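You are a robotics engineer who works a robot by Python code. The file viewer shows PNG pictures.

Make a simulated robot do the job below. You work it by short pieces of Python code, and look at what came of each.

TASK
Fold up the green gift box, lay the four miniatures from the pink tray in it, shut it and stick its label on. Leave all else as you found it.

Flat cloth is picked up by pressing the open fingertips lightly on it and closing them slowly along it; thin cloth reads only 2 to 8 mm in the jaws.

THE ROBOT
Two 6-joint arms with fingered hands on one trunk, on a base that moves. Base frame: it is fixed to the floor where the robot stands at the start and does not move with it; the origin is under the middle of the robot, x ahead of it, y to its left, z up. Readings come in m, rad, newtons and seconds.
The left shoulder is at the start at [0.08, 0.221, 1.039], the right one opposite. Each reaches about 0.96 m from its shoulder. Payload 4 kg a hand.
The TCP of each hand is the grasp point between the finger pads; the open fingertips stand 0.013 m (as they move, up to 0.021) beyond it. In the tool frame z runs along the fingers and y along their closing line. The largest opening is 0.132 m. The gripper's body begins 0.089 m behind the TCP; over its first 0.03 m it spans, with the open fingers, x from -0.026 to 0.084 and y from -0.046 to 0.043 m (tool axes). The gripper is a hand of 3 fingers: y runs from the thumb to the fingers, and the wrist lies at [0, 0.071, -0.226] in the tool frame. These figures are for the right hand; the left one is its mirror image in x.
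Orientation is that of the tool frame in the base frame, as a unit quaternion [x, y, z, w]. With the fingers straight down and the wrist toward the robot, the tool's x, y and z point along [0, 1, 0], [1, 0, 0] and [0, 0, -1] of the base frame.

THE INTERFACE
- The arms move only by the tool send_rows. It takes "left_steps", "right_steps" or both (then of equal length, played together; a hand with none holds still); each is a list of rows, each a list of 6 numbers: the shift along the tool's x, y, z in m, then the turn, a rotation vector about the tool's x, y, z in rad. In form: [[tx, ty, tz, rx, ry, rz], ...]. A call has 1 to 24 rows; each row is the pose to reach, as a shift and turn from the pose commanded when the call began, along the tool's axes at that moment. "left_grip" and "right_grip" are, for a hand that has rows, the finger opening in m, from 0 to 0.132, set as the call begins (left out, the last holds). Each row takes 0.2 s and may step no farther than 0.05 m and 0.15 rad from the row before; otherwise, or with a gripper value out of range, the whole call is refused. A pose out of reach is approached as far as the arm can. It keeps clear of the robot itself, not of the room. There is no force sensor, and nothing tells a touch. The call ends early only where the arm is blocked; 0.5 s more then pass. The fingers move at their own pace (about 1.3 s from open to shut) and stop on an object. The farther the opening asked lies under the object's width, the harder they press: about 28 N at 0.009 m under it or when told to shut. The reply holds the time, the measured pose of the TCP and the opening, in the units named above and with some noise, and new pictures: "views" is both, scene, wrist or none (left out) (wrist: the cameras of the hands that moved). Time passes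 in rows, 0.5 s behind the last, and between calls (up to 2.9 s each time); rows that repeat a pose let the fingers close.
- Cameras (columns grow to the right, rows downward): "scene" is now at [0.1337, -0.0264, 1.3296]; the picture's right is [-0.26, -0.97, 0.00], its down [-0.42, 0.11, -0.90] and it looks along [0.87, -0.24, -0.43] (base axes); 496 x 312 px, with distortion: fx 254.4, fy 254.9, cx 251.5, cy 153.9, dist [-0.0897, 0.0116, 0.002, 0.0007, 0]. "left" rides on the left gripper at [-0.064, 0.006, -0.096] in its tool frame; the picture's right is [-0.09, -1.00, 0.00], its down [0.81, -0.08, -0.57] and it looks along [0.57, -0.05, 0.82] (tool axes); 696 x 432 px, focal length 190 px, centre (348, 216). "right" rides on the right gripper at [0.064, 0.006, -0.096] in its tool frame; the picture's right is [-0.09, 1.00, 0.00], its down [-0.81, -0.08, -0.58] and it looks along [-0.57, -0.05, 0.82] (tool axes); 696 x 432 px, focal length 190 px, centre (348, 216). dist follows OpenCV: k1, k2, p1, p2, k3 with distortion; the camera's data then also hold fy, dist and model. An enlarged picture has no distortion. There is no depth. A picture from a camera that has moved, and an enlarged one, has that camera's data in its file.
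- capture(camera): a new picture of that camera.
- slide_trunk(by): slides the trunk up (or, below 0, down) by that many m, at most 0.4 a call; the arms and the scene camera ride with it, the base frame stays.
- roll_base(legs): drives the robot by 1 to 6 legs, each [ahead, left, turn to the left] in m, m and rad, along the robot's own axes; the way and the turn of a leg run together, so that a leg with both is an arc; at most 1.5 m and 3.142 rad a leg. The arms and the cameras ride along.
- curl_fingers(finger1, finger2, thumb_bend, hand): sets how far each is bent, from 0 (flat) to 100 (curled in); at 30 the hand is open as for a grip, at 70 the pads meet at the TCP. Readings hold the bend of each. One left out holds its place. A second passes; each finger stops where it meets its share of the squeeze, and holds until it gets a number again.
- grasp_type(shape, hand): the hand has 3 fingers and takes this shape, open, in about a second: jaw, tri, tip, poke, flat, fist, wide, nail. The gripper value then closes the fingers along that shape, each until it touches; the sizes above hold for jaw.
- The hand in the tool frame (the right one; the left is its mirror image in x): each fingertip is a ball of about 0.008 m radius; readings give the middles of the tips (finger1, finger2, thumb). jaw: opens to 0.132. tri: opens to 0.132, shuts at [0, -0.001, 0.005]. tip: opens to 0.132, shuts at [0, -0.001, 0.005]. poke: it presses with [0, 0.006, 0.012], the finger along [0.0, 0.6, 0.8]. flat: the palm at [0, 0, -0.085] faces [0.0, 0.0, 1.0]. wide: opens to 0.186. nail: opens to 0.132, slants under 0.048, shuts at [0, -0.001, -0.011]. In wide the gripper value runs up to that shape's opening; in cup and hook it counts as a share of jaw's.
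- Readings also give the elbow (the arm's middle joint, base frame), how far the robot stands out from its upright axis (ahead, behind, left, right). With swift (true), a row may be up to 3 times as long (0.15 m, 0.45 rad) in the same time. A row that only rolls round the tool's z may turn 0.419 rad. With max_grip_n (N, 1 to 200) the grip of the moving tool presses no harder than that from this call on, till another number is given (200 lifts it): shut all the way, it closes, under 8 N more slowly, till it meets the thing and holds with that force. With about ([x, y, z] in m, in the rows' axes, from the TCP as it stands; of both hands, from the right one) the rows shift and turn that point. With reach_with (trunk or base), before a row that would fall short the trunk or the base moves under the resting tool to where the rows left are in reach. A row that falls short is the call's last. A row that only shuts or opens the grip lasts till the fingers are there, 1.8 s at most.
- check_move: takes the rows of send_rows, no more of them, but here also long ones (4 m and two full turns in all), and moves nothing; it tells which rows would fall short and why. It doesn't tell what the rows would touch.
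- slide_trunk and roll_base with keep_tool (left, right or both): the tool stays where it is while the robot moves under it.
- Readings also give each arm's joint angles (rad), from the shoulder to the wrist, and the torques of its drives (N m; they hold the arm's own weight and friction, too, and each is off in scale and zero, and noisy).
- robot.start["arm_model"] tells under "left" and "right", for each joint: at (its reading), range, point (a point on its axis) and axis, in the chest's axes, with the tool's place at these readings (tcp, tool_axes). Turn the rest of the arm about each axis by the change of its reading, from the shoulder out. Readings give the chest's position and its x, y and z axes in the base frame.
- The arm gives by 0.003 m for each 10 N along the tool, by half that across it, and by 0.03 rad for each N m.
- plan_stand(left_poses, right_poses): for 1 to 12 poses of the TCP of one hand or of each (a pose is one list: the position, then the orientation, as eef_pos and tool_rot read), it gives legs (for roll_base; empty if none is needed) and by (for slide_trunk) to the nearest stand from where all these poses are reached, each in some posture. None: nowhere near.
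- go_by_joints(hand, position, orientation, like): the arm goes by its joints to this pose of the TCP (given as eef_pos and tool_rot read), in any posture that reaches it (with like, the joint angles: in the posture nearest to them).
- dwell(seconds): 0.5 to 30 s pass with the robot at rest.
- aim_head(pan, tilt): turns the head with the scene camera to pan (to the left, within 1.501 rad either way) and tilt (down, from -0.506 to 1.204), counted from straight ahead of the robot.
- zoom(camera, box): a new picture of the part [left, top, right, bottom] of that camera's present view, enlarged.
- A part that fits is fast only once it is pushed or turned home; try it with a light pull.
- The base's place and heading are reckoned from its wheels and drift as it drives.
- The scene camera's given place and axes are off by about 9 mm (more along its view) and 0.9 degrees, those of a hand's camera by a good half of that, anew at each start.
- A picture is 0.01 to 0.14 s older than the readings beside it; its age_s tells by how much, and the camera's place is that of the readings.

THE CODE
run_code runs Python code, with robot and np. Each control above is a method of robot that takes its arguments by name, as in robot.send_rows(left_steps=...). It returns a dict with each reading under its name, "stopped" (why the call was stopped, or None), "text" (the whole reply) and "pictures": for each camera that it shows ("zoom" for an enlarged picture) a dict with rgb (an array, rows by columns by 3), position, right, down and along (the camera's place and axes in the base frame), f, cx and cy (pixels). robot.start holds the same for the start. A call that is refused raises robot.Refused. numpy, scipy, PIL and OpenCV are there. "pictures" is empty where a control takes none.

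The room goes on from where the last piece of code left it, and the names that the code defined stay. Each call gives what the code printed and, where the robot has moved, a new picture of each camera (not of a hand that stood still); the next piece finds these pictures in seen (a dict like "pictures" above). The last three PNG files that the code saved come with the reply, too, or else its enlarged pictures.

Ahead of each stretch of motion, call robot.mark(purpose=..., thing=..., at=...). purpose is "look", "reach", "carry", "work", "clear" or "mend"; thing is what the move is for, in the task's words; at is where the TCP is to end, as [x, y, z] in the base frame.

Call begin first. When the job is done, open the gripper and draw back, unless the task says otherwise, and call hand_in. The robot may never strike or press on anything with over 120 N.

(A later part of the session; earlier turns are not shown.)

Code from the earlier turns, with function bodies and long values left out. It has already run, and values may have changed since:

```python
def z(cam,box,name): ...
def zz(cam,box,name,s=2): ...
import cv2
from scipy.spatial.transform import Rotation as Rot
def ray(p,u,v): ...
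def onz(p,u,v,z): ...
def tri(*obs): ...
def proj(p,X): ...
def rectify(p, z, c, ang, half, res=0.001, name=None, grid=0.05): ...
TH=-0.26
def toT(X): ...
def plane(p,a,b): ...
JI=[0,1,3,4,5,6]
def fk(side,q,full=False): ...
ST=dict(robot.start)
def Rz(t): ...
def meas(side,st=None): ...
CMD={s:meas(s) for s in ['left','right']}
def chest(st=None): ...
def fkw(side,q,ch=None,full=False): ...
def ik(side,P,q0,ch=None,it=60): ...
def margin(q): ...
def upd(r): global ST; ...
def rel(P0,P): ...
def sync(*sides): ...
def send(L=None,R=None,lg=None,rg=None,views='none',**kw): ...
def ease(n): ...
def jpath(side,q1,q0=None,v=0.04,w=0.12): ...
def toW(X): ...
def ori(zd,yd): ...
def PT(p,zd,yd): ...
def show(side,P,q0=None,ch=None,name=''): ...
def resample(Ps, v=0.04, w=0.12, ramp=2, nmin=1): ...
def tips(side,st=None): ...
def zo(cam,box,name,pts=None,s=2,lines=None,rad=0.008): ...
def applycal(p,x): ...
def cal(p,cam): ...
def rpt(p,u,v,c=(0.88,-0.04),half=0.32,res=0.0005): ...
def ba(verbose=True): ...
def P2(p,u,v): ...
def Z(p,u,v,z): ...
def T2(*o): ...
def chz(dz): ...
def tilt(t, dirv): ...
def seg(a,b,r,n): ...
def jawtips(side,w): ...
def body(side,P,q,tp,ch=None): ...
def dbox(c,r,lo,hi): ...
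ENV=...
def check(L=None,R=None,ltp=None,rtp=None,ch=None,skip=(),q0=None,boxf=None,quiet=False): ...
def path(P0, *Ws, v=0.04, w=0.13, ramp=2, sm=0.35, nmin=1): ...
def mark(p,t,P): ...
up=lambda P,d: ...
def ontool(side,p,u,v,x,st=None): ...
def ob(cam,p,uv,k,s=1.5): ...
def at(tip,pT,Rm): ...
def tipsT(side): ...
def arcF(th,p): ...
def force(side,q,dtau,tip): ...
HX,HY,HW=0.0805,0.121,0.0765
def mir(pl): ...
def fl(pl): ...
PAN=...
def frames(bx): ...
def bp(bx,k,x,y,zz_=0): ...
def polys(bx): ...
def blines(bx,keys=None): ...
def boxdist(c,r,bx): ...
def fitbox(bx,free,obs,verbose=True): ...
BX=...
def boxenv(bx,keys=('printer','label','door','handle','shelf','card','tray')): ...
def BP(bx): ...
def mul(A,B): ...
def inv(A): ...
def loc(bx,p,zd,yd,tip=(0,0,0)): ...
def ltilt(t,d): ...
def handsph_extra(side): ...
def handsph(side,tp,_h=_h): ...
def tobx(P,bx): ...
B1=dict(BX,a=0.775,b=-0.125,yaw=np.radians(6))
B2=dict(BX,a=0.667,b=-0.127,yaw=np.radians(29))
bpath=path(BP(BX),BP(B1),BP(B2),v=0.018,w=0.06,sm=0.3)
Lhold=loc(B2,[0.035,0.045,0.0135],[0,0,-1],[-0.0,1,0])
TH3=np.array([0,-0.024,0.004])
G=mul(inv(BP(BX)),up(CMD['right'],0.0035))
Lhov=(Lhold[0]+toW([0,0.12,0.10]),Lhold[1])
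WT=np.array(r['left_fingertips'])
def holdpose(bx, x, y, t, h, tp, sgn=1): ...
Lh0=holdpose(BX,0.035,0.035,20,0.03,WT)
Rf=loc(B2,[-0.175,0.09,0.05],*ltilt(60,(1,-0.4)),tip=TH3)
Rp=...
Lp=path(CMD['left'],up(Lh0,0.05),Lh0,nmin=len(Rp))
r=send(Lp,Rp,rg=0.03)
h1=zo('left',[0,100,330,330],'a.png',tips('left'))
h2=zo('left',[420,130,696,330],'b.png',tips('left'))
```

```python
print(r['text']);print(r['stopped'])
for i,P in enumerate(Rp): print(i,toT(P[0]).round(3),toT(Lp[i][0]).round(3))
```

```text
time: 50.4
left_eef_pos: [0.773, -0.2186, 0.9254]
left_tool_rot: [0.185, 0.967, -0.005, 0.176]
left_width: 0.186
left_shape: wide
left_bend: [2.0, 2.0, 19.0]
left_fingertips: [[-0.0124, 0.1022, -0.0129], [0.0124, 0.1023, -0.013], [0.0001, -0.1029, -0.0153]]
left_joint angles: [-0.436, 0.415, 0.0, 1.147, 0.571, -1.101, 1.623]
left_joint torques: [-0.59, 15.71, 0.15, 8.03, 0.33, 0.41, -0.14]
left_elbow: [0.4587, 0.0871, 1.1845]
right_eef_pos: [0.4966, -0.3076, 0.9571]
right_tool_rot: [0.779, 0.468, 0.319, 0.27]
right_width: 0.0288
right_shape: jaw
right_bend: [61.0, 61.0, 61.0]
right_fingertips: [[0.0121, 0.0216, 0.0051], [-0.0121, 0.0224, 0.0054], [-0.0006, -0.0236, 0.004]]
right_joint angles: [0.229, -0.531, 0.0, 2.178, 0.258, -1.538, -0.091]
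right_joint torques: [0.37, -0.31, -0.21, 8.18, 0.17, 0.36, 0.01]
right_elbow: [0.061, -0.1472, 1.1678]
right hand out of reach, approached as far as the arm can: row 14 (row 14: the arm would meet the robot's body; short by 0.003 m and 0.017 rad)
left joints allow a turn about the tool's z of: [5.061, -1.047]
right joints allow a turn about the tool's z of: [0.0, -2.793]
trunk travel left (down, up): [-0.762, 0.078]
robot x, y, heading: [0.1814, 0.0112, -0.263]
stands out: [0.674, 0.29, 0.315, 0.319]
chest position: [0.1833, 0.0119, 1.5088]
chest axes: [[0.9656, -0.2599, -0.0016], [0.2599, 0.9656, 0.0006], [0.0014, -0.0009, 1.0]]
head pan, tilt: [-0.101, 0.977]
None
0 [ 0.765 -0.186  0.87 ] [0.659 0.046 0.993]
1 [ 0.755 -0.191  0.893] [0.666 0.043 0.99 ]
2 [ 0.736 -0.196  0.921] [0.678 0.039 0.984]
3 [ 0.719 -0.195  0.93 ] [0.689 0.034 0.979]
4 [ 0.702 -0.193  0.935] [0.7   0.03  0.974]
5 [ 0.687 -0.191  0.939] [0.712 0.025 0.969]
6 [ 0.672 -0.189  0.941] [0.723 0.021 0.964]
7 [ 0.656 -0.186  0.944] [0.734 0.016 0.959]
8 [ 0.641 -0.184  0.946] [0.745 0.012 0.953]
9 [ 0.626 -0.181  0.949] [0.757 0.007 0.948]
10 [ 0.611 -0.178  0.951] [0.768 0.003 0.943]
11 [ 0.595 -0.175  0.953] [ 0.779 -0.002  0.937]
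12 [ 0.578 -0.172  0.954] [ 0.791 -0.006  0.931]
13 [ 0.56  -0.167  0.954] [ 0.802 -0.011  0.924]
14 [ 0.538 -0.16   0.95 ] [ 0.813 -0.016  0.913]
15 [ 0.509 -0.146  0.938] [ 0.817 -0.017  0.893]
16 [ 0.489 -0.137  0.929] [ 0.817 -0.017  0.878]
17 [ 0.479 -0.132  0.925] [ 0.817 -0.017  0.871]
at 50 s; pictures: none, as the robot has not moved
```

```python
sync()
_send=send
def send(L=None,R=None,lg=None,rg=None,**kw):
    r=_send(L,R,lg,rg,**kw)
    if 'out of reach' in r['text'] or 'short by' in r['text']:
        print('SHORT',[l for l in r['text'].split('\n') if 'short by' in l or 'out of reach' in l]);sync(*[s for s,X in (('left',L),('right',R)) if X])
    return r
def cm(L=None,R=None):
    n=max(len(L or []),len(R or []));idx=np.unique(np.linspace(0,n-1,min(n,24)).round().astype(int));a={}
    if L: a['left_steps']=[[float(x) for x in rel(CMD['left'],L[min(i,len(L)-1)])] for i in idx]
    if R: a['right_steps']=[[float(x) for x in rel(CMD['right'],R[min(i,len(R)-1)])] for i in idx]
    t=robot.check_move(**a)['text'];print('CM:',' | '.join(l for l in t.split('\n') if 'fingertips' not in l));return 'every row is in reach' in t
t=ontool('left',*P2(h1,520,327),-0.012);d=ontool('left',*P2(h1,420,352),-0.0225);p_=ontool('left',*P2(h1,372,570),-0.0235);print(t,d,p_)
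t=ontool('left',*P2(h2,765,480),0);d=ontool('left',*P2(h2,775,560),0);p_=ontool('left',*P2(h2,925,748),-0.0115);print(t,d,p_)
BX=fitbox(BX,['a','b','yaw','z'],[(h1,(311,139),'Li',(0.0735,0.283)),(h1,(649,108),'L',(HX,0.2015)),(h1,(774,708),'L',(-HX,0.2015)),(h2,(1170,5),'R',(HX,-0.2015)),(h2,(1267,695),'Ri',(-0.0735,-0.283))])
for p,uv in [(h1,(1020,211)),(h1,(1033,347)),(h1,(1050,538)),(h1,(1060,645)),(h1,(990,115)),(h1,(1055,712)),(h2,(700,121)),(h2,(661,280)),(h2,(606,503)),(h2,(574,628)),(h2,(750,8)),(h2,(568,710))]:
    X=Z(p,*uv,BX['z']);print(uv,Rz(-BX['yaw'])@(X-[BX['a'],BX['b'],BX['z']]))
```

```text
[-0.012   0.1028 -0.0124] [-0.0225  0.0861 -0.0353] [-0.0235  0.0642 -0.0604]
[ 0.     -0.1036 -0.0145] [ 0.     -0.0916 -0.0287] [-0.0115 -0.0658 -0.0585]
{'a': 0.7774, 'b': -0.0506, 'yaw': -0.0263, 'z': 0.8544} res mm [ 1.7  0.3 -1.5  0.2 -0.5  0.3  1.4 -1.9 -1.5  1.2]
(1020, 211) [0.0581 0.1154 0.    ]
(1033, 347) [0.0256 0.1153 0.    ]
(1050, 538) [-0.0258  0.1155  0.    ]
(1060, 645) [-0.0581  0.1155  0.    ]
(990, 115) [0.0793 0.1204 0.    ]
(1055, 712) [-0.0798  0.1188  0.    ]
(700, 121) [ 0.0576 -0.1174  0.    ]
(661, 280) [ 0.0253 -0.1175  0.    ]
(606, 503) [-0.0258 -0.1175  0.    ]
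(574, 628) [-0.058  -0.1173  0.    ]
(750, 8) [ 0.0788 -0.1217  0.    ]
(568, 710) [-0.0806 -0.1207  0.    ]
at 50 s; pictures: none, as the robot has not moved
```

```python
WT=np.array(ST['left_fingertips'])
def holdpose(bx,x,y,t,h,tp,sgn=1):
    t=np.radians(t);tp=np.array(tp,float);z=np.array([np.sin(t),0,-np.cos(t)]);yv=np.array([0,sgn,0.]);Rm=np.c_[np.cross(yv,z),yv,z]
    for _ in range(3):
        w=tp@Rm.T;f=w[:2][w[:2,2].argmin()];d=f-w[2];Rm=Rot.from_rotvec([-d[2]/d[1],0,0]).as_matrix()@Rm
    w=tp@Rm.T;mid=(w[:2].mean(0)+w[2])/2;mid[2]=w[2,2]
    return mul(BP(bx),(np.array([x,y,h])-mid,Rm))
BX['z']=0.853;B1['z']=B2['z']=0.853
Lh1=holdpose(BX,0.035,0.035,20,0.001,WT)
Rf=loc(B2,[-0.175,0.09,0.04],*ltilt(60,(1,-0.4)),tip=TH3)
Lp=path(CMD['left'],up(Lh1,0.02),Lh1,v=0.018,ramp=2)
Rp=path(CMD['right'],(toW([0.53,-0.125,0.95]),Rf[1]),Rf,nmin=len(Lp))
check(Lp,Rp)
if cm(Lp,Rp):
    mark('reach','green gift box',Lh1)
    r=send(Lp,Rp);print(tipsT('left'),r['left_joint torques'],r['left_fingertips'])
```

```text
left n 7 ikerr 0.0000 marg 0.59 step 0.11 qend [-0.43  0.57  0.    0.63  0.74 -0.77  1.42] {'table': (-0.005, 6)}
right n 7 ikerr 0.0000 marg 0.34 step 0.13 qend [-0.15 -0.82  0.    2.1  -0.01 -0.93  0.03] {'table': (0.051, 5)}
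arm-arm 0.187 row 2
CM: every row is in reach
left T [ 0.8175 -0.0152  0.8476] err [-0.6888  0.7565  4.7443] rot [-0.0079  0.0032 -0.0032] w 0.186 q [-0.431  0.555  0.     0.679  0.726 -0.789  1.438]
right T [ 0.4811 -0.1289  0.9151] err [ 2.343   3.109  -0.6846] rot [ 0.0001  0.0026 -0.0013] w 0.0288 q [-0.162 -0.808  0.     2.091 -0.014 -0.935  0.044]
[[ 0.8277  0.0864  0.8663]
 [ 0.805   0.0882  0.8577]
 [ 0.8091 -0.1181  0.8596]] [1.06, 11.03, 0.13, 2.59, -0.42, 0.01, -0.04] [[-0.0124, 0.1022, -0.0129], [0.0119, 0.1031, -0.0126], [0.0001, -0.1029, -0.0153]]
at 53 s; pictures: scene, right, left
```

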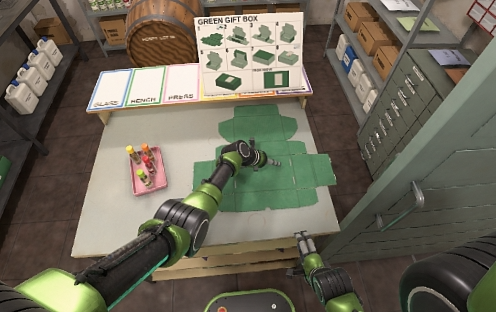

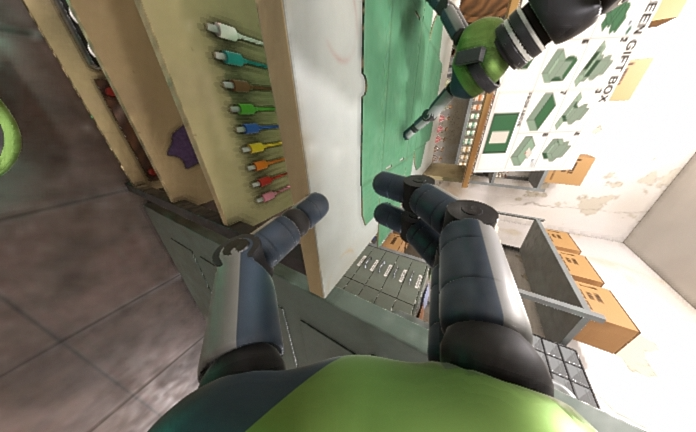

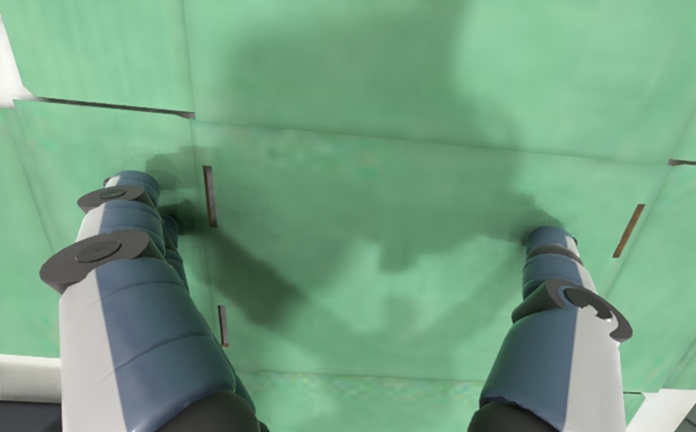

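```python
def twoforce(side,dtau):
    q=ST[side+'_joint angles'];p,R,pts,axs=fkw(side,q,None,True);tp=tips(side);f=tp[:2][tp[:2,2].argmin()]
    J=np.array([[np.cross(axs[i],f-pts[i])[2],np.cross(axs[i],tp[2]-pts[i])[2],*np.cross(axs[i],(f+tp[2])/2-pts[i])[:2]] for i in JI]);w=np.array([1,0.7,1,2,2,2])
    return np.linalg.lstsq(J*w[:,None],np.array(dtau)[JI]*w,rcond=None)[0]
print(twoforce('left',np.array(ST['left_joint torques'])-[0,15.8,0.15,7.3,0.3,0.4,-0.14]))
CMD['right']=(CMD['right'][0]+toW([0.002,0.0025,-0.0005]),CMD['right'][1])
bpath=path(BP(BX),BP(B1),BP(B2),v=0.02,w=0.06,sm=0.3);n=len(bpath)
def dragrows(bpath,bx,t0,t1,x=0.035,y=0.035,h=0.001,rl=0.008):
    out=[]
    for P,s in zip(bpath,np.linspace(0,1,len(bpath))):
        b=tobx(P,bx);H=holdpose(b,x,y,t0+(t1-t0)*max(0,(s-0.3)/0.7),h,WT)
        c=toW(bp(b,'base',x,y));Rr_=Rot.from_rotvec(BP(b)[1][:,0]*rl).as_matrix();out.append((c+Rr_@(H[0]-c),Rr_@H[1]))
    return out
Lp=dragrows(bpath,BX,20,0)
check(Lp,skip=['table'])
if cm(Lp):
    mark('carry','green gift box',Lp[-1])
    r=send(Lp[:5]);print(r['left_joint torques'],tipsT('left'))
    g1=zo('scene',[175,95,350,225],'a.png',lines=blines(tobx(bpath[4],BX)))
```

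```text
[-4.0848 -6.4746  1.929   0.2947]
left n 13 ikerr 1.0945 marg 0.00 step 3.82 qend [-0.63  0.43  0.    0.94  0.38 -0.78 -3.  ] {}
arm-arm 0.125 row 12
CM: every row is in reach
left T [ 0.8048 -0.0816  0.849 ] err [ 2.313  -2.8711  6.3152] rot [-0.0189 -0.0002 -0.0016] w 0.1841 q [-0.571  0.688  0.     0.443  0.665 -0.55   1.669]
[-0.49, 8.52, 0.18, -0.43, -0.31, -1.09, 0.12] [[ 0.7999  0.0204  0.8672]
 [ 0.7769  0.0173  0.8594]
 [ 0.8131 -0.1825  0.8592]]
at 55 s; pictures: scene, left, a.png
```

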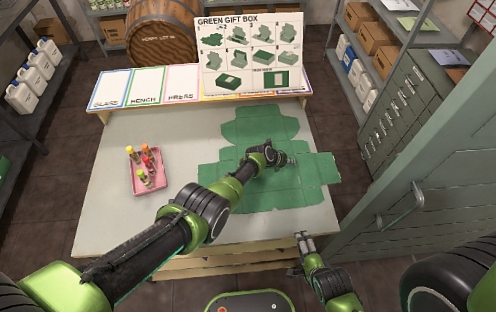

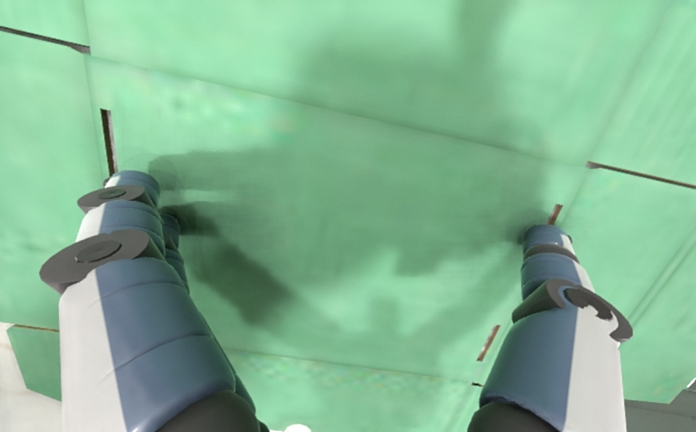

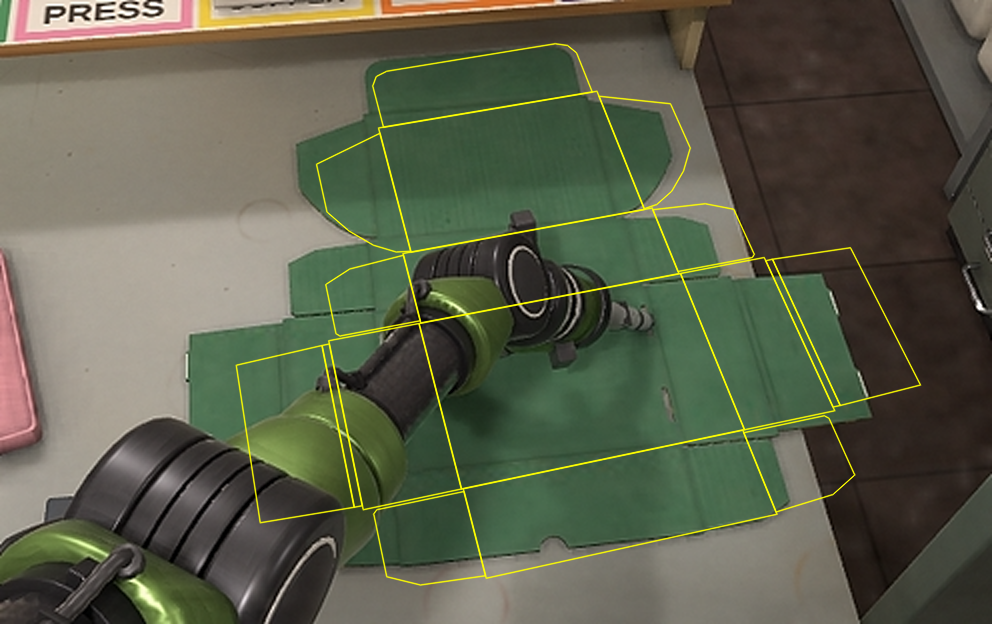

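```python
BX=fitbox(BX,['a','b','yaw'],[(g1,(190,335),'Li',(0.0735,0.283)),(g1,(297,143),'wL',(0.278,0.179)),(g1,(821,274),'Ri',(0.0735,-0.283)),(g1,(660,113),'wR',(0.278,-0.179)),(g1,(871,417),'Ri',(-0.0735,-0.283)),(g1,(289,264),'eBL',(0.139,0.194))])
gx,gy=np.meshgrid(np.arange(-0.16,0.39,0.005),np.arange(-0.29,0.29,0.005));GP=np.c_[gx.ravel(),gy.ravel()]+0.0025
ins=np.zeros(len(GP),bool)
for k in PAN:
    pl=np.array(PAN[k][3],np.float32)*1000;ins|=np.array([cv2.pointPolygonTest(pl,(float(x*1000),float(y*1000)),False)>=0 for x,y in GP])
GP=GP[ins];COF=GP.mean(0);cr=np.linalg.norm(GP-COF,axis=1).mean();print('area',len(GP)*0.005**2,COF,cr)
def simpin(bx,pin,pts,c=cr):
    bx=dict(bx);out=[];cur=bp(bx,'base',*pin)[:2]
    for tgt in pts:
        N=30;st=(np.array(tgt)-cur)/N
        for i in range(N):
            R2=Rz(bx['yaw'])[:2,:2];r_=R2@(np.array(pin)-COF);pr_=np.array([-r_[1],r_[0]])
            f=np.linalg.solve(np.eye(2)+np.outer(pr_,pr_)/c**2,st);w=pr_@f/c**2
            cur=cur+st;bx['yaw']+=w;ctr=cur-Rz(bx['yaw'])[:2,:2]@np.array(pin);bx['a'],bx['b']=ctr
        out.append((dict(bx),np.degrees(np.arctan2(*(R2.T@f)[::-1]))))
    return out
pin=(0.0865,0.196);p0=bp(BX,'base',*pin);print(p0)
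for c in (cr,cr*1.25):
  for b,fa in simpin(BX,pin,[p0[:2]+d for d in [(-0.003,-0.025),(-0.01,-0.05),(-0.05,-0.062),(-0.1,-0.068),(-0.15,-0.068),(-0.2,-0.068),(-0.24,-0.068)]],c):
    print(round(b['a'],3),round(b['b'],3),round(np.degrees(b['yaw']),1),'force dir',round(fa),boxenv(b,('printer','door')),'F corner',bp(b,'F',-0.157,0.12)[:2],'L corner',bp(b,'Li',-0.0735,0.283)[:2],boxenv(dict(b,B=27),('shelf',)))
```

```text
{'a': 0.7718, 'b': -0.0741, 'yaw': 0.0151, 'z': 0.853} res mm [ 0.3 -1.   0.9  1.8 -0.5 -0.7 -1.1  0.9  0.4  0.4  0.1 -0.9]
area 0.21035 [0.0808 0.    ] 0.17976676676897582
[0.8553 0.1231 0.853 ]
0.77 -0.1 1.3 force dir -95 {'printer': 0.023, 'door': 0.063} F corner [0.6106 0.0166] L corner [0.6904 0.1815] {'shelf': 0.0}
0.767 -0.126 2.4 force dir -99 {'printer': 0.033, 'door': 0.049} F corner [ 0.6052 -0.0131] L corner [0.6818 0.1533] {'shelf': 0.0}
0.75 -0.146 8.9 force dir -161 {'printer': 0.055, 'door': 0.041} F corner [ 0.5765 -0.0516] L corner [0.6338 0.1224] {'shelf': 0.0}
0.729 -0.158 16.9 force dir 161 {'printer': 0.061, 'door': 0.034} F corner [ 0.5443 -0.0882] L corner [0.5769 0.092 ] {'shelf': 0.0}
0.707 -0.159 24.4 force dir 136 {'printer': 0.054, 'door': 0.029} F corner [ 0.5148 -0.1145] L corner [0.5237 0.0684] {'shelf': 0.0}
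0.684 -0.157 31.5 force dir 127 {'printer': 0.06, 'door': 0.02} F corner [ 0.4873 -0.1368] L corner [0.4734 0.0458] {'shelf': 0.027}
0.664 -0.154 36.8 force dir 121 {'printer': 0.066, 'door': 0.015} F corner [ 0.466  -0.1517] L corner [0.4351 0.0288] {'shelf': 0.057}
0.77 -0.1 1.2 force dir -95 {'printer': 0.024, 'door': 0.063} F corner [0.6105 0.017 ] L corner [0.6905 0.1817] {'shelf': 0.0}
0.766 -0.126 2.1 force dir -101 {'printer': 0.033, 'door': 0.048} F corner [ 0.6047 -0.0117] L corner [0.6822 0.1542] {'shelf': 0.0}
0.744 -0.144 7.2 force dir -162 {'printer': 0.051, 'door': 0.031} F corner [ 0.5733 -0.0448] L corner [0.6356 0.1274] {'shelf': 0.0}
0.717 -0.156 13.6 force dir 170 {'printer': 0.058, 'door': 0.017} F corner [ 0.5364 -0.0759] L corner [0.5793 0.1022] {'shelf': 0.0}
0.69 -0.159 19.7 force dir 149 {'printer': 0.05, 'door': 0.004} F corner [ 0.5016 -0.0984] L corner [0.5253 0.0832] {'shelf': 0.009}
0.662 -0.159 25.6 force dir 141 {'printer': 0.055, 'door': 0.0} F corner [ 0.4684 -0.1185] L corner [0.4734 0.0646] {'shelf': 0.041}
0.639 -0.158 30.1 force dir 135 {'printer': 0.059, 'door': 0.0} F corner [ 0.4428 -0.1327] L corner [0.4332 0.0502] {'shelf': 0.07}
at 55 s; pictures: none, as the robot has not moved
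```

```python
def pinori(t=18,roll=10):
    t=np.radians(t);z=np.array([np.sin(t),0,-np.cos(t)]);Rm=np.c_[np.cross([0,1,0],z),[0,1,0],z]
    Rm=Rm@Rot.from_rotvec([-np.radians(roll),0,0]).as_matrix();return Rm
Rm=pinori();print(np.array(jawtips('left',0.03))@Rm.T)
def pinpose(bx,x,y,h,t=18): 
    Rm=pinori(t);return mul(BP(bx),(np.array([x,y,h])-Rm@TH3,Rm))
Lq=pinpose(BX,0.103,0.213,0.013)
cur=CMD['left']
Lp=path(cur,up(cur,0.05),up(Lq,0.035),Lq,v=0.035)
check(Lp,ltp=jawtips('left',0.03),skip=['table'])
if cm(Lp):
    mark('reach','green gift box',Lq)
    r=send(Lp[:2]);r=send(Lp[2:],lg=0.03) if False else None
```

```text
[[ 0.0133  0.0244 -0.0021]
 [-0.0095  0.0244 -0.0095]
 [ 0.0041 -0.022  -0.0126]]
left n 12 ikerr 0.0000 marg 0.44 step 0.20 qend [-0.15  0.55  0.    0.8   0.55 -1.02  1.44] {}
arm-arm 0.201 row 0
CM: every row is in reach
left T [ 0.7999 -0.0776  0.8716] err [-2.5994  1.203  -2.6394] rot [ 0.0014  0.0027 -0.    ] w 0.186 q [-0.574  0.579  0.     0.723  0.503 -0.702  1.857]
at 56 s; pictures: scene, left
```

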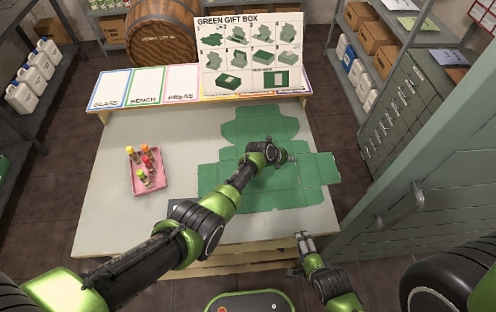

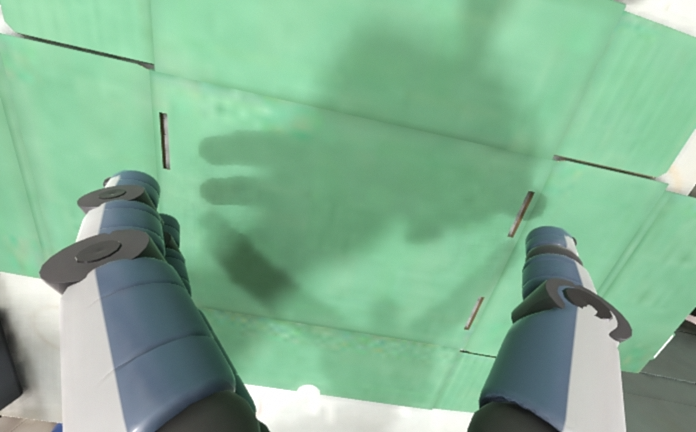

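```python
sync('left')
def pinpose(bx,x,y,h,t=18): 
    Rm=pinori(t,18);return mul(BP(bx),(np.array([x,y,h])-Rm@TH3,Rm))
print(np.array(jawtips('left',0.03))@pinori(18,18).T)
Lq=pinpose(BX,0.103,0.213,0.013)
cur=CMD['left']
Lp=path(cur,(cur[0]+toW([0.01,0.05,0.035]),cur[1]),up(Lq,0.03),Lq,v=0.035)
check(Lp,ltp=jawtips('left',0.03),skip=['table'])
if cm(Lp):
    r=send(Lp,lg=0.03);print(tipsT('left'),r['left_fingertips'],r['left_joint torques'])
    h1=zo('left',[250,100,560,300],'a.png',tips('left'),lines=blines(BX))
```

```text
[[ 0.0122  0.025   0.0012]
 [-0.0106  0.025  -0.0062]
 [ 0.005  -0.02   -0.0154]]
left n 11 ikerr 0.0000 marg 0.74 step 0.11 qend [-0.21  0.55  0.    0.81  0.37 -1.    1.6 ] {}
arm-arm 0.207 row 0
CM: every row is in reach
left T [0.8686 0.1631 0.8783] err [0.828  1.1473 1.6285] rot [-0.0006  0.0024 -0.0002] w 0.0284 q [-0.215  0.548  0.     0.824  0.361 -1.011  1.606]
[[0.8794 0.1843 0.8843]
 [0.8567 0.1833 0.8763]
 [0.8716 0.145  0.8699]] [[-0.0125, 0.0207, 0.0043], [0.0116, 0.0199, 0.0047], [0.0, -0.02, 0.0028]] [-0.05, 17.87, 0.16, 7.37, 0.26, 0.47, -0.15]
at 59 s; pictures: scene, left, a.png
```

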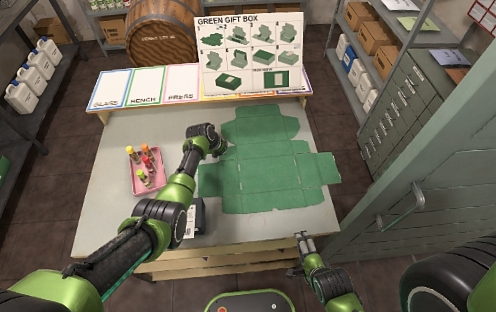

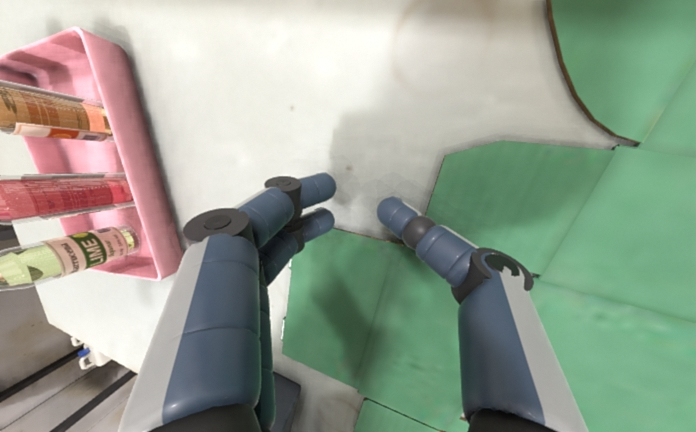

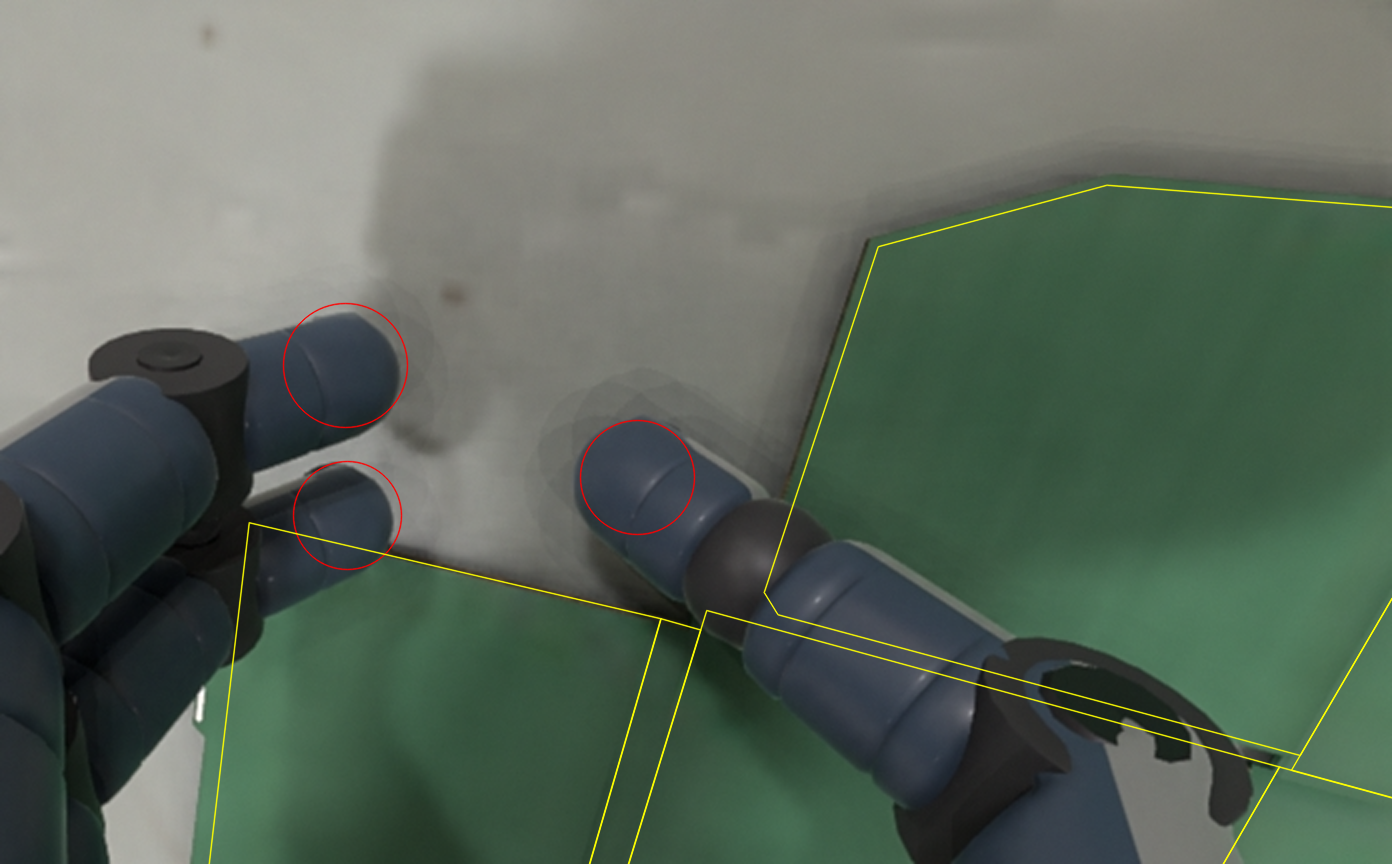

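```python
sync('left');TH3=np.array([0,-0.021,0.0035])
def simforce(bx,pin,steps,c=cr):
    bx=dict(bx);out=[]
    for ang,dist in steps:
        f=np.array([np.cos(np.radians(ang)),np.sin(np.radians(ang))]);r_=np.array(pin)-COF;pr_=np.array([-r_[1],r_[0]]);w=pr_@f/c**2;v=f+w*pr_;s=dist/np.linalg.norm(v)/20
        for i in range(20):
            cur=bp(bx,'base',*pin)[:2]+Rz(bx['yaw'])[:2,:2]@v*s;bx['yaw']+=w*s;bx['a'],bx['b']=cur-Rz(bx['yaw'])[:2,:2]@np.array(pin)
        out.append(dict(bx))
    return out
pin=(0.0825,0.198)
seq=simforce(BX,pin,[(-90,0.012),(-90,0.012),(-115,0.014),(175,0.02),(175,0.025),(175,0.025),(175,0.025),(175,0.015)])
for b in seq: print(round(b['a'],3),round(b['b'],3),round(np.degrees(b['yaw']),1),boxenv(b,('printer','door')))
h=0.0065
Lp=[pinpose(BX,0.098,0.209,0.010),pinpose(BX,0.091,0.203,h),pinpose(BX,0.085,0.198,h)]+[pinpose(b,0.0825,0.1965,h) for b in seq]
check(Lp,skip=['table'])
if cm(Lp):
    mark('carry','green gift box',Lp[-1])
    r=send(Lp);print(tipsT('left'),r['left_fingertips'],r['left_joint torques'])
    h1=zo('left',[250,100,560,300],'a.png',tips('left'),lines=blines(seq[-1]))
    g1=zo('scene',[175,95,360,235],'b.png',lines=blines(seq[-1]))
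```

```text
0.772 -0.086 0.8 {'printer': 0.027, 'door': 0.073}
0.772 -0.098 0.8 {'printer': 0.028, 'door': 0.065}
0.768 -0.11 2.4 {'printer': 0.021, 'door': 0.058}
0.759 -0.114 5.5 {'printer': 0.022, 'door': 0.054}
0.749 -0.12 9.5 {'printer': 0.03, 'door': 0.048}
0.738 -0.127 13.5 {'printer': 0.035, 'door': 0.046}
0.729 -0.135 17.4 {'printer': 0.039, 'door': 0.044}
0.723 -0.139 19.8 {'printer': 0.039, 'door': 0.043}
left n 11 ikerr 0.0000 marg 0.67 step 0.13 qend [-0.49  0.22  0.    1.29  0.05 -1.02  2.33] {}
arm-arm 0.199 row 10
CM: every row is in reach
left T [0.7271 0.0885 0.8728] err [ 2.1102 -1.7689  3.9625] rot [-0.0141 -0.0122  0.0035] w 0.0315 q [-0.49   0.215  0.     1.309  0.044 -1.016  2.337]
[[0.7293 0.1131 0.8783]
 [0.7085 0.1072 0.87  ]
 [0.7386 0.068  0.8617]] [[-0.0118, 0.0219, 0.0048], [0.0113, 0.0232, 0.0062], [0.0001, -0.0256, 0.0044]] [-1.01, 8.0, 0.14, 3.58, 0.55, -0.85, 0.23]
at 62 s; pictures: scene, left, a.png, b.png
```

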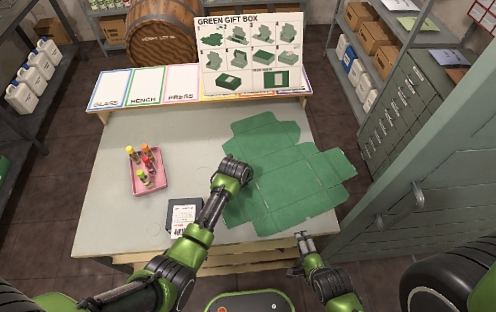

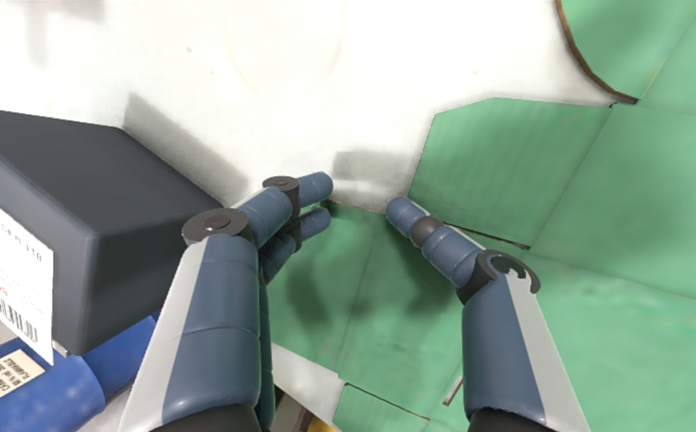

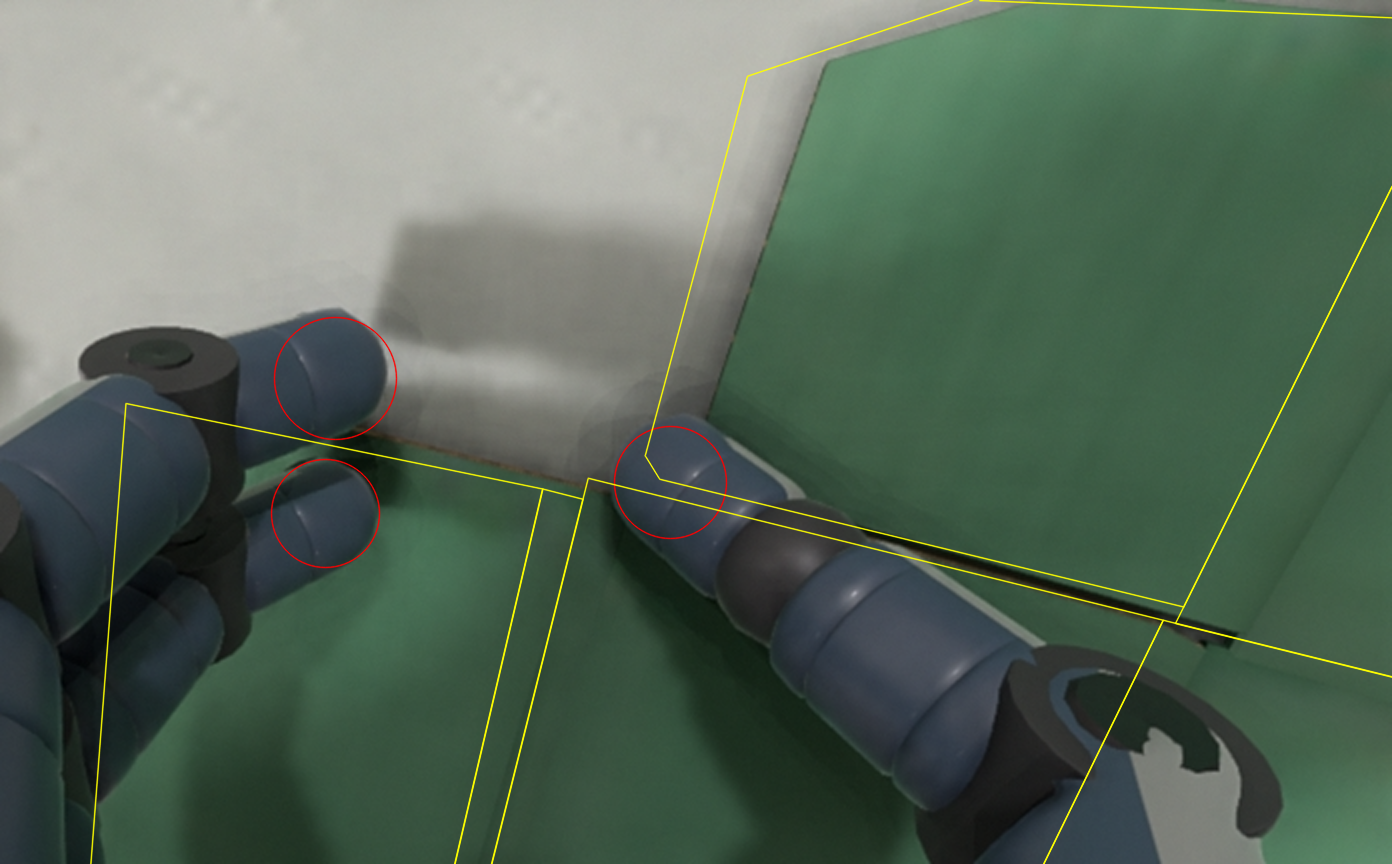

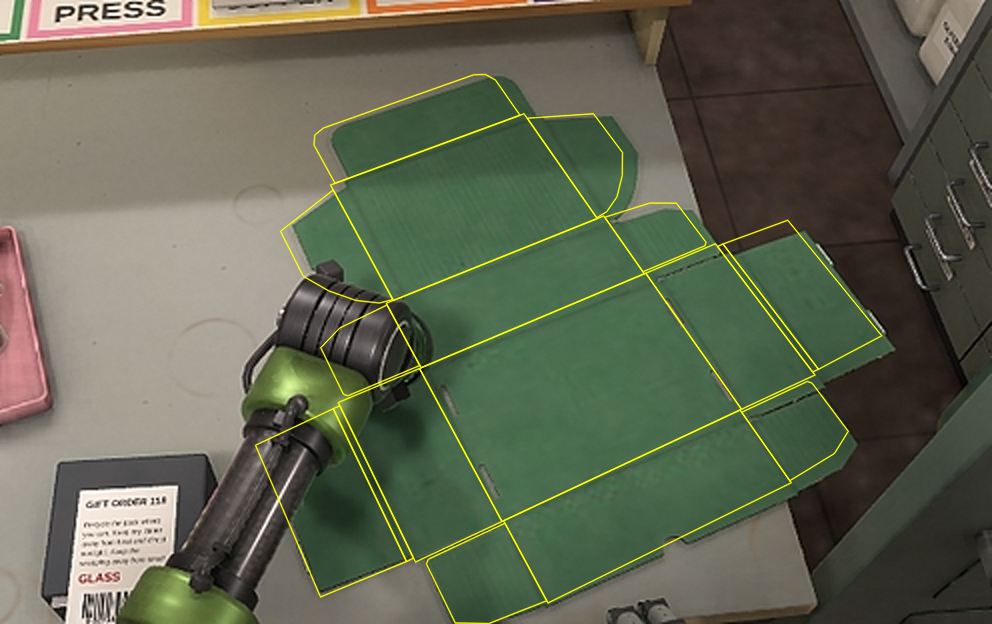

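```python
BX=fitbox(seq[-1],['a','b','yaw'],[(g1,(294,221),'wL',(0.278,0.179)),(g1,(805,232),'Ri',(0.0735,-0.283)),(g1,(610,116),'wR',(0.278,-0.179)),(g1,(895,349),'Ri',(-0.0735,-0.283)),(g1,(320,590),'Li',(-0.0735,0.283)),(g1,(800,490),'F',(-0.157,-0.1195)),(h1,(826,62),'eBL',(0.139,0.194))])
def tolocal(bx,X): return Rz(-bx['yaw'])@(np.array(X)-[bx['a'],bx['b'],bx['z']])
print('thumb local',tolocal(BX,tipsT('left')[2]))
for c,ang in ((cr,168),(cr*1.1,168)):
  seq=simforce(BX,pin,[(ang,0.018)]*6,c)
  for b in seq: print(round(b['a'],3),round(b['b'],3),round(np.degrees(b['yaw']),1),boxenv(b,('printer','door')),'F corner',bp(b,'F',-0.157,0.12)[:2],'L corner',bp(b,'Li',-0.0735,0.283)[:2],boxenv(dict(b,B=27),('shelf',)))
g2=zo('scene',[300,170,440,260],'a.png',lines=[np.array([[0.585,-0.335,0.853],[0.535,-0.335,0.853],[0.535,-0.5,0.853]])@Rz(TH).T,np.array([[0.513,0.2,0.85],[0.513,-0.297,0.85],[0.9,-0.297,0.85]])@Rz(TH).T,np.array([[0.585,-0.335,0.6],[0.585,-0.335,1.1]])@Rz(TH).T,np.array([[0.535,-0.335,0.6],[0.535,-0.335,1.1]])@Rz(TH).T])
```

```text
{'a': 0.7199, 'b': -0.146, 'yaw': 0.3066, 'z': 0.853} res mm [ 0.8  2.9 -1.5 -3.   2.1  0.6 -0.8 -0.8  0.1 -1.1 -3.1  2.5  1.6  1.4]
thumb local [0.0824 0.1984 0.0087]
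0.713 -0.151 20.4 {'printer': 0.046, 'door': 0.029} F corner [ 0.524 -0.093] L corner [0.5454 0.0888] {'shelf': 0.0}
0.706 -0.156 23.3 {'printer': 0.05, 'door': 0.025} F corner [ 0.5147 -0.1076] L corner [0.5271 0.0751] {'shelf': 0.0}
0.7 -0.161 26.1 {'printer': 0.058, 'door': 0.024} F corner [ 0.5062 -0.1226] L corner [0.5095 0.0605] {'shelf': 0.003}
0.694 -0.167 28.9 {'printer': 0.067, 'door': 0.02} F corner [ 0.4984 -0.138 ] L corner [0.4926 0.045 ] {'shelf': 0.013}
0.688 -0.173 31.8 {'printer': 0.077, 'door': 0.017} F corner [ 0.4913 -0.1538] L corner [0.4765 0.0288] {'shelf': 0.023}
0.682 -0.179 34.6 {'printer': 0.088, 'door': 0.012} F corner [ 0.4851 -0.1699] L corner [0.4612 0.0117] {'shelf': 0.034}
0.712 -0.151 20.2 {'printer': 0.046, 'door': 0.028} F corner [ 0.5233 -0.092 ] L corner [0.5455 0.0898] {'shelf': 0.0}
0.704 -0.155 22.8 {'printer': 0.049, 'door': 0.023} F corner [ 0.5132 -0.1055] L corner [0.5271 0.0771] {'shelf': 0.0}
0.697 -0.161 25.3 {'printer': 0.056, 'door': 0.021} F corner [ 0.5037 -0.1194] L corner [0.5093 0.0637] {'shelf': 0.006}
0.69 -0.166 27.9 {'printer': 0.065, 'door': 0.015} F corner [ 0.4948 -0.1337] L corner [0.4922 0.0494] {'shelf': 0.016}
0.683 -0.172 30.5 {'printer': 0.074, 'door': 0.012} F corner [ 0.4866 -0.1485] L corner [0.4757 0.0343] {'shelf': 0.026}
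0.676 -0.178 33.1 {'printer': 0.084, 'door': 0.007} F corner [ 0.4791 -0.1636] L corner [0.4599 0.0186] {'shelf': 0.037}
at 62 s; pictures: a.png
```

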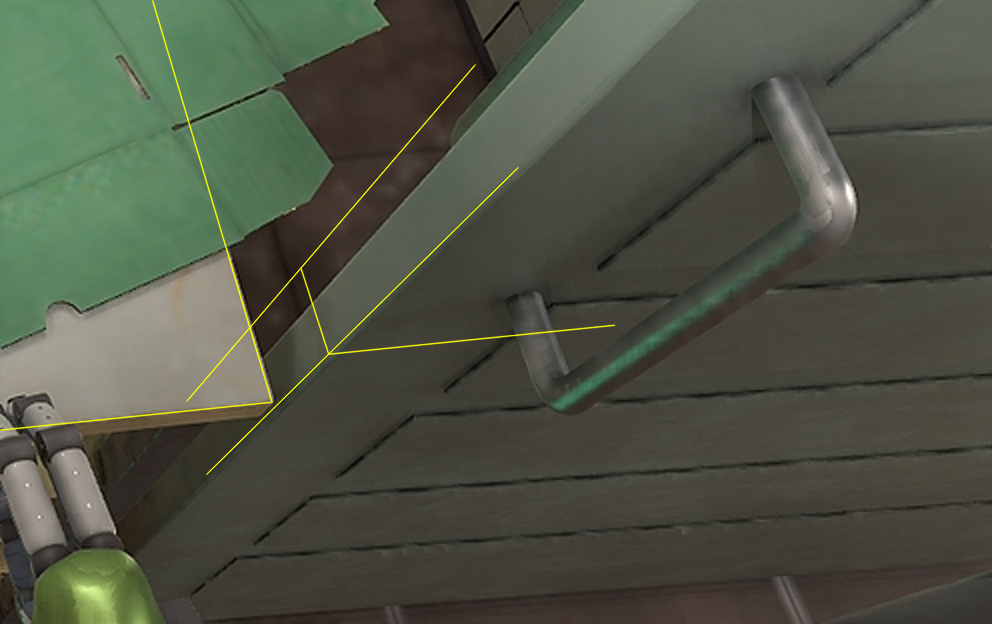

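```python
ENV['door']=([0.533,-1.3,0],[0.571,-0.335,2.1])
seq=simforce(BX,pin,[(168,0.01),(168,0.02),(168,0.024),(168,0.024),(168,0.02),(168,0.012)],cr*1.1)
G=mul(inv(BP(BX)),up(CMD['left'],0.0015))
Lp=[mul(BP(b),G) for b in seq]
check(Lp,skip=['table'])
if cm(Lp):
    mark('carry','green gift box',Lp[-1])
    r=send(Lp);print(tipsT('left'),r['left_joint torques'])
    g1=zo('scene',[175,105,375,255],'b.png',lines=blines(seq[-1]))
```

```text
left n 6 ikerr 0.0000 marg 0.09 step 0.13 qend [-0.73  0.08  0.    1.47 -0.22 -1.11  2.92] {}
arm-arm 0.100 row 5
CM: every row is in reach
left T [0.6179 0.0465 0.8722] err [ 2.1802 -3.1974  1.8625] rot [-0.0039 -0.0112  0.0016] w 0.0294 q [-0.737  0.086  0.     1.473 -0.236 -1.11   2.93 ]
[[0.6134 0.0708 0.8779]
 [0.5949 0.0595 0.8696]
 [0.6336 0.0308 0.8614]] [-1.33, 7.0, 0.13, 5.39, 0.81, -0.17, 0.2]
at 64 s; pictures: scene, left, b.png
```

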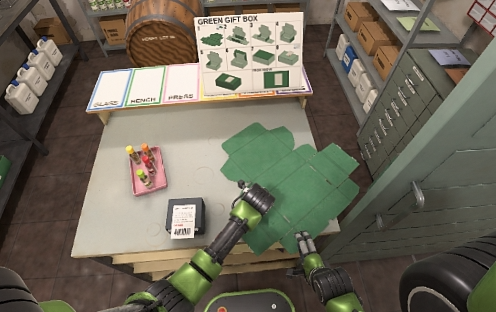

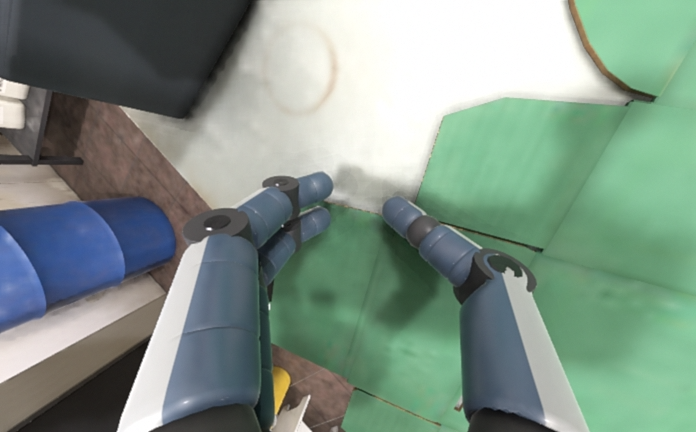

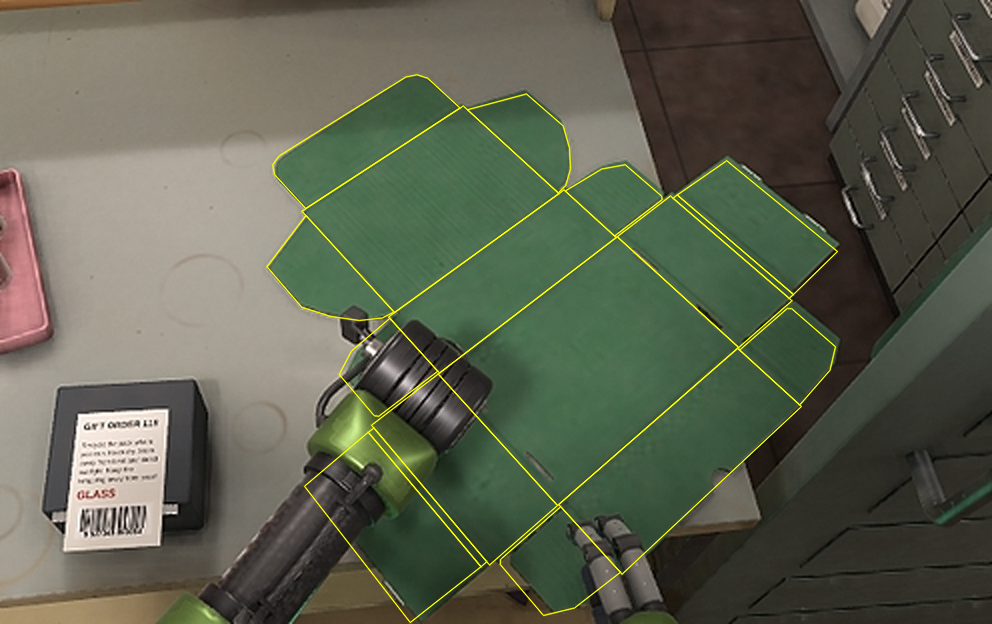

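```python
BX=fitbox(seq[-1],['a','b','yaw'],[(g1,(266,268),'wL',(0.278,0.179)),(g1,(728,156),'Ri',(0.0735,-0.283)),(g1,(527,91),'wR',(0.278,-0.179)),(g1,(838,244),'Ri',(-0.0735,-0.283)),(g1,(411,618),'Li',(-0.0735,0.283)),(g1,(800,408),'F',(-0.157,-0.1195))])
print(bp(BX,'F',-0.157,0.1195),bp(BX,'F',-0.144,0.108))
def yawed(P,c,ang):
    Rr_=Rz(ang);return (c+Rr_@(P[0]-c),Rr_@P[1])
Lh=holdpose(BX,0.012,0.02,-5,0.0,WT);Lh=yawed(Lh,toW(bp(BX,'base',0.012,0.02)),np.radians(-12));Lh=up(Lh,-0.003)
qh=show('left',Lh,q0=ST['left_joint angles'])
TR3=np.array([0,-0.0236,0.004])
def fpose(bx,th,r_,d,y,tl_,yawd=-0.45):
    t=np.radians(th);p=[-HX-r_*np.cos(t)-d*np.sin(t),y,r_*np.sin(t)-d*np.cos(t)]
    return loc(bx,p,*ltilt(tl_,(1,yawd)),tip=TR3)
FS=[(0,.064,.018,.108,70),(8,.063,.011,.108,70),(20,.061,.011,.106,68),(35,.06,.011,.103,65),(55,.06,.012,.10,60),(75,.06,.013,.10,55),(95,.06,.014,.10,50),(112,.06,.014,.10,47)]
FP=[fpose(BX,*s) for s in FS]
check(None,FP,rtp=jawtips('right',0.03),q0={'left':qh},ltp=WT,boxf=lambda i:dict(BX,F=FS[i][0]))
cur=CMD['right'];Rpre=fpose(BX,0,.10,.02,.12,70)
Rp=path(cur,(cur[0]+toW([-0.04,0,0]),Rpre[1]),Rpre,FP[0],v=0.025)
cur=CMD['left']
Lp=path(cur,(cur[0]+toW([0,-0.03,0.05]),cur[1]),up(Lh,0.05),up(Lh,0.022),v=0.035)
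check(Lp,Rp,ltp=WT,boxf=BX);cm(Lp,Rp)
```

```text
{'a': 0.6778, 'b': -0.1803, 'yaw': 0.5859, 'z': 0.853} res mm [ 1.5 -3.2 -2.1  2.4 -0.9  1.  -1.   4.7  0.8  1.2  1.6 -5.2]
[ 0.4809 -0.1676  0.853 ] [ 0.4981 -0.17    0.853 ]
 left q [-0.72  0.65  0.    0.51  0.61 -0.65  2.3 ] err 0.0000 marg 0.47 elbow [0.445 0.109 1.234] wrist [ 0.669 -0.088  1.062]
right n 8 ikerr 0.0000 marg 0.43 step 1.04 qend [-0.05 -0.46  0.    2.09  0.01 -1.51 -0.12] {'table': (0.002, 1)}
   box {'F': (-0.0, 7, 23), 'eFL': (0.007, 1, 22)}
arm-arm 0.028 row 7
left n 10 ikerr 0.0000 marg 0.07 step 0.18 qend [-0.72  0.58  0.    0.7   0.53 -0.76  2.41] {'table': (0.004, 0), 'printer': (0.055, 0)}
   box {'base': (0.0, 0, 23), 'B': (0.0, 0, 23), 'eBL': (0.0, 0, 23), 'L': (0.0, 0, 23)}
right n 8 ikerr 0.0000 marg 0.26 step 1.21 qend [ 0.52 -0.69  0.    1.77  0.49 -0.73 -1.  ] {'table': (0.006, 7)}
   box {'F': (0.008, 6, 23), 'eFL': (0.011, 6, 23)}
arm-arm 0.105 row 0
CM: right hand would fall short: row 3, 4, 5, 6, 7, 8, 9, 10 (row 3: the arm can't take that pose from this posture; short by 0.007 m and 0.017 rad; no clear posture reaches the last pose from here; it does with the base 0.1 m ahead and 0.0 to the left; it does with the tool turned by [-0.087, -0.175, -0.175] rad about the base axes; with reach_with the robot looks for a place from which the rows are in reach)
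at 64 s; pictures: scene
```

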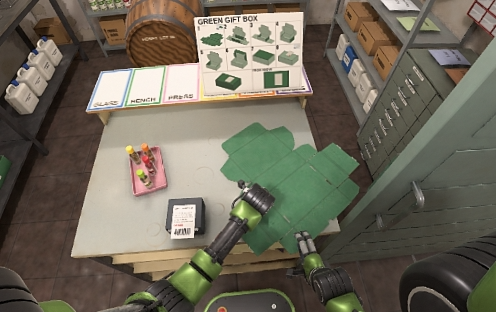

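```python
k1=zo('right',[200,0,520,260],'a.png',tips('right'),lines=blines(BX)+[np.array([[0.513,0.2,0.85],[0.513,-0.297,0.85]])@Rz(TH).T])
```

```text
at 64 s; pictures: a.png
```

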